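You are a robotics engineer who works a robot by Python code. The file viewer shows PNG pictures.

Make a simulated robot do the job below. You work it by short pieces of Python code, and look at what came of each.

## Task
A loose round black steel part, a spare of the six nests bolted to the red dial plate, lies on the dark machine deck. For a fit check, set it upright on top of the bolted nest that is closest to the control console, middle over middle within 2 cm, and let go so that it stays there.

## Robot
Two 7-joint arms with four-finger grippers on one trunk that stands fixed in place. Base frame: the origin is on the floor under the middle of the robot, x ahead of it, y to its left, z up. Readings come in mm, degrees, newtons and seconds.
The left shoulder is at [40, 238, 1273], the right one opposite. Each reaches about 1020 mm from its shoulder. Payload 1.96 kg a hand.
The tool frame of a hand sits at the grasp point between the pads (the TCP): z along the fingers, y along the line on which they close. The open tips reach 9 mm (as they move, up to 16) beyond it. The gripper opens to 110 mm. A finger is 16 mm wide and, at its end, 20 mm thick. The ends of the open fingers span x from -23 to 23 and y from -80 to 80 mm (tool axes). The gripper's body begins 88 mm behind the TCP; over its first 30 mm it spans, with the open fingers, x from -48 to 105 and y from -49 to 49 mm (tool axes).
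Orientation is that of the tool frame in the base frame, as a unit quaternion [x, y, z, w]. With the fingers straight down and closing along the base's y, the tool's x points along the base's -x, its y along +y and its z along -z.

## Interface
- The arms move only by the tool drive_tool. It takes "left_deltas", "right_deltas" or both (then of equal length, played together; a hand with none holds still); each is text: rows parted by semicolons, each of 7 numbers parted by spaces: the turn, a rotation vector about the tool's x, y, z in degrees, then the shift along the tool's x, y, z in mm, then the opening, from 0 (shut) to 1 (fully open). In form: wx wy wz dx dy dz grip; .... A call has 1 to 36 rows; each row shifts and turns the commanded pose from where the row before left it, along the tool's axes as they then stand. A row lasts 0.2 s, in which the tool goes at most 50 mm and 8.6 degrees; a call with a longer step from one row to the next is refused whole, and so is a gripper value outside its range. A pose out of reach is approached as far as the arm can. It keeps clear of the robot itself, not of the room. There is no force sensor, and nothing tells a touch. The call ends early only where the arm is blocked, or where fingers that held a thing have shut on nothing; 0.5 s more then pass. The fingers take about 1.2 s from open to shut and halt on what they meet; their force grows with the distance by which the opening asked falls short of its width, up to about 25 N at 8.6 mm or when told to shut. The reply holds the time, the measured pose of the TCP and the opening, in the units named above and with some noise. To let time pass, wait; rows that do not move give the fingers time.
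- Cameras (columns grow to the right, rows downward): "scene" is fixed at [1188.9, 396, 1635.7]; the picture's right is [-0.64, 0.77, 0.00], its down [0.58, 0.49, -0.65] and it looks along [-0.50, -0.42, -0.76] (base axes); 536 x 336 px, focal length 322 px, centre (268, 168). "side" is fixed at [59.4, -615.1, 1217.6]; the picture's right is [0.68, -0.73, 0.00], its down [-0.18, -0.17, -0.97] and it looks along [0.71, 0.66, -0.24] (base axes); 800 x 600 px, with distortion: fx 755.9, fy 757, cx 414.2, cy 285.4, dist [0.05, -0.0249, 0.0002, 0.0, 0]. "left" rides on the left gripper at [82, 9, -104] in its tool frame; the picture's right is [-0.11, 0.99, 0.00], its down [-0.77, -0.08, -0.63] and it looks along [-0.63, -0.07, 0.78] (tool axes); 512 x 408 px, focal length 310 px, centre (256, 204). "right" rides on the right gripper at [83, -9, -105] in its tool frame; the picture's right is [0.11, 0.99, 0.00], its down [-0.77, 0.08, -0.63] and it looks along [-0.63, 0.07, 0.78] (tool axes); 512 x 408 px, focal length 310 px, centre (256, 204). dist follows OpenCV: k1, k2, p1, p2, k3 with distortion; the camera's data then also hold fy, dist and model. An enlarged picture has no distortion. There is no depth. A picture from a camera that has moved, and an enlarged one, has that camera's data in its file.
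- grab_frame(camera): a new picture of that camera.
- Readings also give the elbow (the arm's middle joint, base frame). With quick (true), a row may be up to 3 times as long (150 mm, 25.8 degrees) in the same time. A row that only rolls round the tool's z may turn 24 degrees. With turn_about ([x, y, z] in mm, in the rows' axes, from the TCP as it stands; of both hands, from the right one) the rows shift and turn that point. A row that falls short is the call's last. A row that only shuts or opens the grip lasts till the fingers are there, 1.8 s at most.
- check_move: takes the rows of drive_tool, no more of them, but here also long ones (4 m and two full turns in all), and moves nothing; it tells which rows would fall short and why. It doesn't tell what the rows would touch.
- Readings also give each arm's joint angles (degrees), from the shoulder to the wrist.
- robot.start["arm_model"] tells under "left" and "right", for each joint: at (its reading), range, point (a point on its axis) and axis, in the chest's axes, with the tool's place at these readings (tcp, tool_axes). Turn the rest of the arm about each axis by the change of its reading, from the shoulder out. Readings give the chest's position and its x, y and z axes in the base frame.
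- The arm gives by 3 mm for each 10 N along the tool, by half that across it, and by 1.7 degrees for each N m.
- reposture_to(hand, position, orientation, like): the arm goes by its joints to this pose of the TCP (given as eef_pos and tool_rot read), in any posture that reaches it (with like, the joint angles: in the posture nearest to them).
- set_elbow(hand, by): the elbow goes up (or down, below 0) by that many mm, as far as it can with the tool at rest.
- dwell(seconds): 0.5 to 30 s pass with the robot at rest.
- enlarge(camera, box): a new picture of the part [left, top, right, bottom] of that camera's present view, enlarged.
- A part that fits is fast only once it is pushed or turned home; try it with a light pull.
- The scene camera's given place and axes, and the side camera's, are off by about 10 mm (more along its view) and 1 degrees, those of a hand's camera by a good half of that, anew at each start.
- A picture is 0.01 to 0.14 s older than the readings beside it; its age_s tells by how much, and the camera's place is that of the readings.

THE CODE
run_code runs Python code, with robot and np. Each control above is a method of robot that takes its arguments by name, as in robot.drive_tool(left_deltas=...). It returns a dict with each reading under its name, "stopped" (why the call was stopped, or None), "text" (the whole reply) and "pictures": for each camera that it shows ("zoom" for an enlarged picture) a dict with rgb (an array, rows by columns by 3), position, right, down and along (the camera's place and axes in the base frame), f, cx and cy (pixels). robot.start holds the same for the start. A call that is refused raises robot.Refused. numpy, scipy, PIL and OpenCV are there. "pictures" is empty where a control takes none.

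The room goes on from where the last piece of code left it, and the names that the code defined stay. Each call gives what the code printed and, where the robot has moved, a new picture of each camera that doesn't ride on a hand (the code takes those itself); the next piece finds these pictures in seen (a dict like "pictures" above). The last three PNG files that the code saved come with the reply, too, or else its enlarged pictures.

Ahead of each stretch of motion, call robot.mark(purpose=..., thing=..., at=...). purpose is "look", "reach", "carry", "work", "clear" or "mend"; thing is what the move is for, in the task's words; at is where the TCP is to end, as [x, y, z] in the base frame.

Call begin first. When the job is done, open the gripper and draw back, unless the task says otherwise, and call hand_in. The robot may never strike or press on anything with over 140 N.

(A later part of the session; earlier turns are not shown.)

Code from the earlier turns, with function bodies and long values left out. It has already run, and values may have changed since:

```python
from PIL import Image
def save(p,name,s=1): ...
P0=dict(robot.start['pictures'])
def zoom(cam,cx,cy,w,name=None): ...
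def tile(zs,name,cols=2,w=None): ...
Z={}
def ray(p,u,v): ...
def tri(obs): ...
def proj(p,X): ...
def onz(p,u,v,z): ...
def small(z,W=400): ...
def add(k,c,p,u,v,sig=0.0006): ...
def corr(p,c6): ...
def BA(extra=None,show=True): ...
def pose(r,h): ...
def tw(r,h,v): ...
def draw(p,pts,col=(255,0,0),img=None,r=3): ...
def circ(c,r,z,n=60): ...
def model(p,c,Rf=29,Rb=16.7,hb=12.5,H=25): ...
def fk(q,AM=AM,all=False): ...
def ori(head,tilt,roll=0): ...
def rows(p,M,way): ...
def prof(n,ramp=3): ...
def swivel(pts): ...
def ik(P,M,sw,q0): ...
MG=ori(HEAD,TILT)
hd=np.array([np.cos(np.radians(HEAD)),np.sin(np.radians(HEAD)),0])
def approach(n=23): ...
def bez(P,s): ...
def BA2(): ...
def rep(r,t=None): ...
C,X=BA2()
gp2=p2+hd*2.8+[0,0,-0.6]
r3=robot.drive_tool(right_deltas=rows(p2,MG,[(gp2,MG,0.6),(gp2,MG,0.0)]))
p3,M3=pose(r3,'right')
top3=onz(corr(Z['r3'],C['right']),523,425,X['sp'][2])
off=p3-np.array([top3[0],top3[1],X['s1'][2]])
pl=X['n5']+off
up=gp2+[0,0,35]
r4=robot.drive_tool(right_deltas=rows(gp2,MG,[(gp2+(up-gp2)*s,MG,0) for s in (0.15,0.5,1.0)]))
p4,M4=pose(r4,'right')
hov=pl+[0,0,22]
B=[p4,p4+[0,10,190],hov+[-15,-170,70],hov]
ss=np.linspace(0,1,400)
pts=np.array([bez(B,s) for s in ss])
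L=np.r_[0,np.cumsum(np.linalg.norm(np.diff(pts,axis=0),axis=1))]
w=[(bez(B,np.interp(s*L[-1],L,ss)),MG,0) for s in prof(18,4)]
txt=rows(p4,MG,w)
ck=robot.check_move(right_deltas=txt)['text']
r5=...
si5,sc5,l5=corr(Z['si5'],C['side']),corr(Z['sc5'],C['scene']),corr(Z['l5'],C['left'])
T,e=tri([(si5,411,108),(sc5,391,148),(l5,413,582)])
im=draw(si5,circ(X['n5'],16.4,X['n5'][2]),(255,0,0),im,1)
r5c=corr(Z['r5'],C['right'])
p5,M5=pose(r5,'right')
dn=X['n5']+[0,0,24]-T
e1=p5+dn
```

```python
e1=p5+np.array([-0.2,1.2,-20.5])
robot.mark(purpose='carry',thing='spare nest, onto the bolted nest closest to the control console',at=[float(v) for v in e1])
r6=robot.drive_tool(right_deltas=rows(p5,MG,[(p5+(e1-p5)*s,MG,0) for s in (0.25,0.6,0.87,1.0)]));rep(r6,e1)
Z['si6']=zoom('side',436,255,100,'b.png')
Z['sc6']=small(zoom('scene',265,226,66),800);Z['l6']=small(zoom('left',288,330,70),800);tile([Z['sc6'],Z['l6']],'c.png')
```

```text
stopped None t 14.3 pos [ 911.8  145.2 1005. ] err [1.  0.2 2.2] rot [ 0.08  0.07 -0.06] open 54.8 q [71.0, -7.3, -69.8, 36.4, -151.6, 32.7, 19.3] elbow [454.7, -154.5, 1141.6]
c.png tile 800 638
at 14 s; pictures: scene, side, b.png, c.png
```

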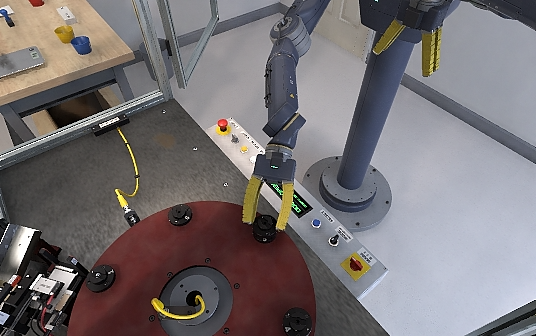

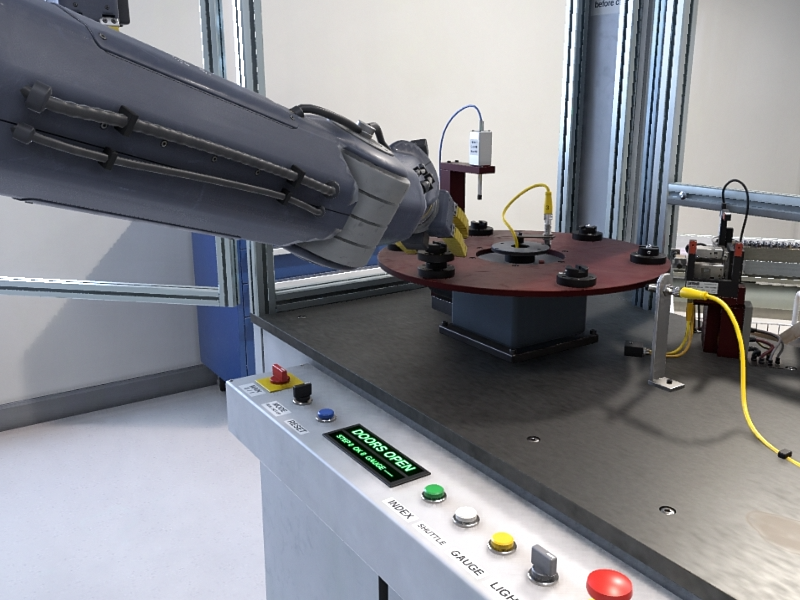

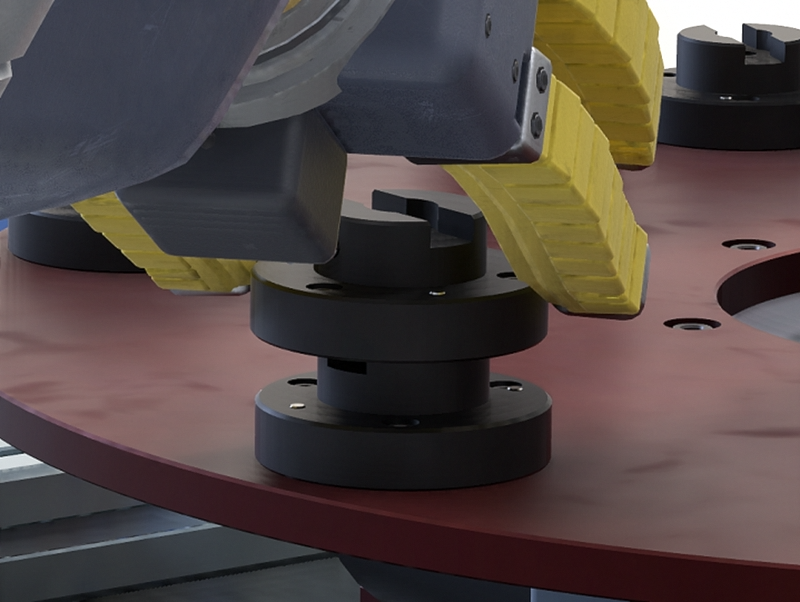

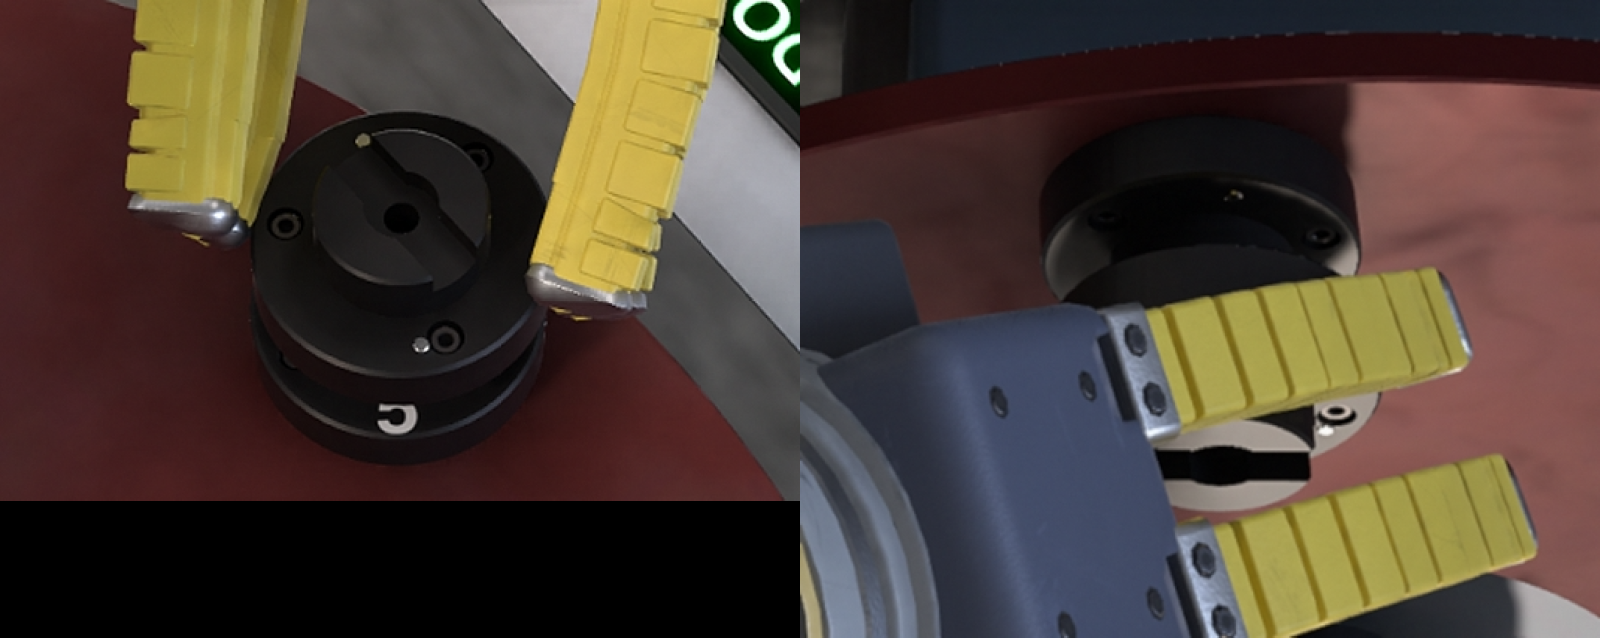

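```python
si6,sc6,l6=corr(Z['si6'],C['side']),corr(Z['sc6'],C['scene']),corr(Z['l6'],C['left'])
T,e=tri([(si6,401,205),(sc6,402,205),(l6,414,467)]);print(T,e,'offset to nest top',(T-X['n5']).round(1))
for dz in(-24,0): print(dz,max(proj(si6,q)[1] for q in circ(X['n5'],28.2,X['n5'][2]+dz,360)))
z=zoom('side',436,263,44);a=z['rgb'].astype(float)/255;Image.fromarray((a**0.5*255).astype(np.uint8)).save('a.png')
```

```text
[ 912.2  145.7 1001.5] [0.4, 0.9, 1.1] offset to nest top [-0.6  0.5 25.1]
-24 490.7921187945858
0 366.0689859390462
at 14 s; pictures: a.png
```

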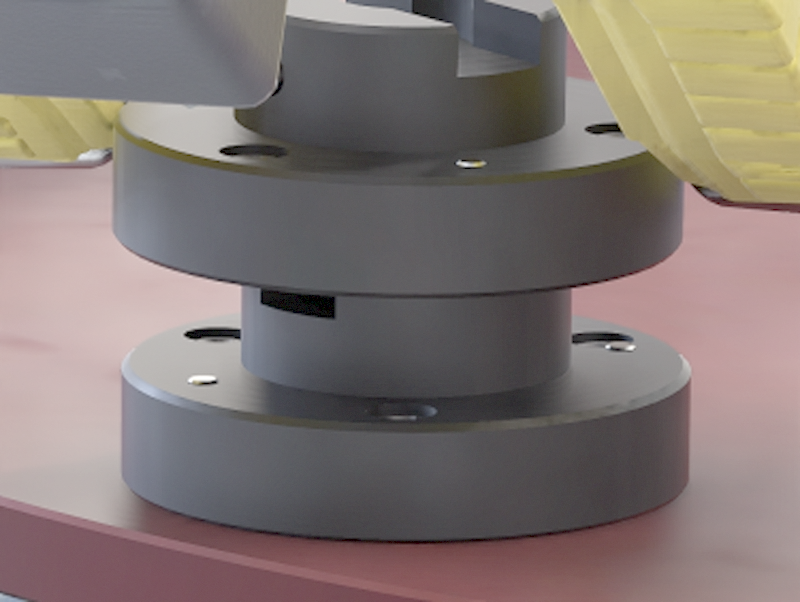

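```python
p6,M6=pose(r6,'right');e2=p6+[0,0,-1.2];back=e2+[-75,-120,95]
B=[e2,e2-hd*22+[0,0,70],back]
w=[(e2,MG,0.85)]+[(bez(B,s),MG,0.85+0.15*s) for s in prof(8,3)]
txt=rows(e2,MG,w);ck=robot.check_move(right_deltas=txt)['text'];print(ck)
if ck.startswith('every row'):
    robot.mark(purpose='carry',thing='spare nest, onto the bolted nest closest to the control console',at=[float(v) for v in e2])
    r7=robot.drive_tool(right_deltas=rows(p6,MG,[(e2,MG,0)]));rep(r7,e2)
    robot.mark(purpose='clear',thing='spare nest',at=[float(v) for v in back])
    r8=robot.drive_tool(right_deltas=txt);rep(r8,back)
    Z['si8']=zoom('side',436,255,100,'b.png')
    Z['sc8']=small(zoom('scene',265,226,66),800);Z['l8']=small(zoom('left',288,330,70),800);tile([Z['sc8'],Z['l8']],'c.png')
```

```text
every row is in reach
stopped None t 14.7 pos [ 911.9  145.2 1004.9] err [0.1 0.  1.1] rot [ 0.08  0.07 -0.06] open 54.8 q [71.0, -7.3, -69.7, 36.3, -151.6, 32.6, 19.2] elbow [454.6, -151.4, 1144.4]
stopped None t 17.6 pos [ 832.6   23.7 1098.9] err [-4.2 -1.5  0.1] rot [-0.19  0.13 -0.09] open 107.4 q [72.5, 18.0, -70.7, 81.7, -161.6, 57.3, 27.2] elbow [454.4, -343.3, 1153.7]
c.png tile 800 638
at 18 s; pictures: scene, side, b.png, c.png
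```

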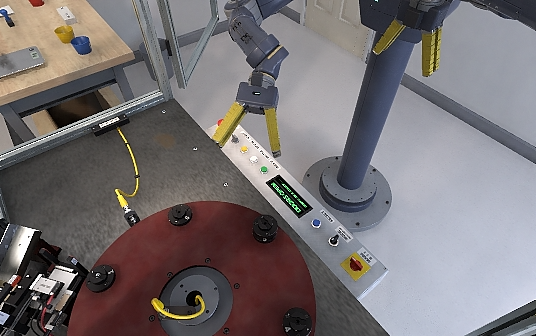

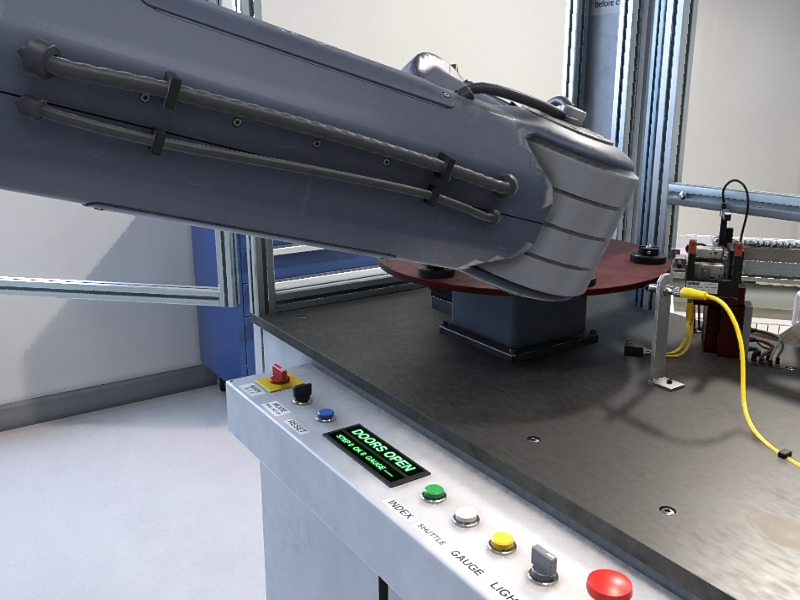

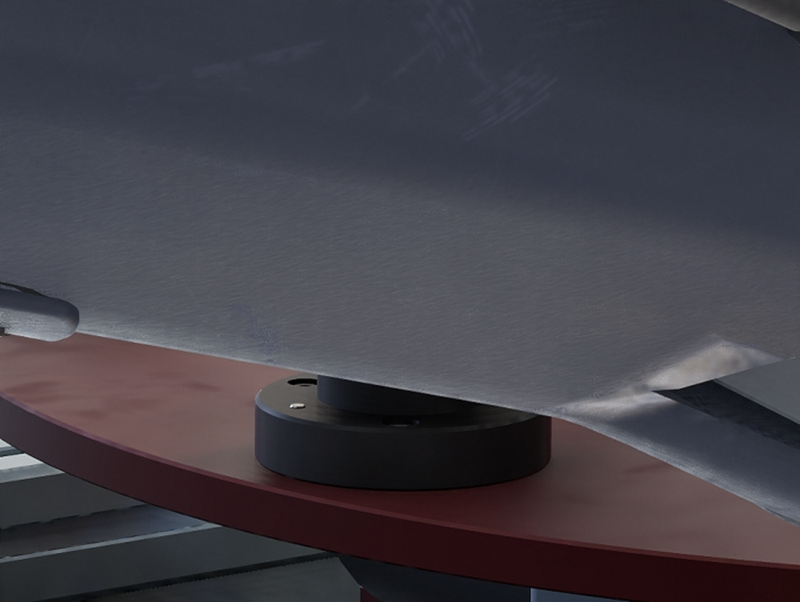

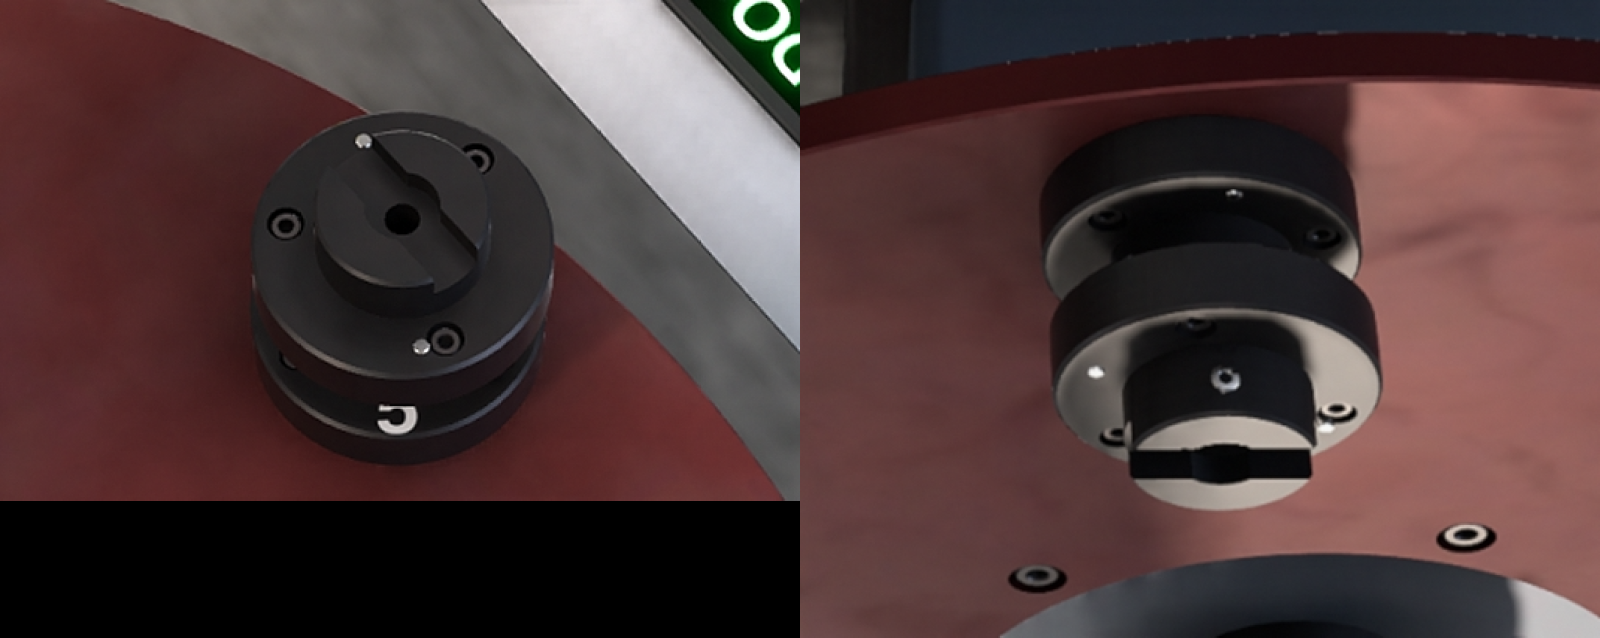

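```python
T,e=tri([(corr(Z['sc8'],C['scene']),403,206),(corr(Z['l8'],C['left']),421,464)]);print(T,e,'offset',(T-X['n5']).round(1))
u=(X['blue']-X['green'])[:2];u/=np.linalg.norm(u);sc=corr(P0['scene'],C['scene'])
for n,p in(('6',X['n6']),('5',X['n5']),('4',onz(sc,297,320,976))):
    d=(p-X['green'])[:2];print('nest',n,'to button row',round(abs(u[0]*d[1]-u[1]*d[0])))
```

```text
[ 912.4  146.2 1001. ] [0.5, 0.5] offset [-0.4  1.  24.6]
nest 6 to button row 338
nest 5 to button row 201
nest 4 to button row 272
at 18 s; pictures: none, as the robot has not moved
```

Request:
hand_in()

```text
Handed in.
```

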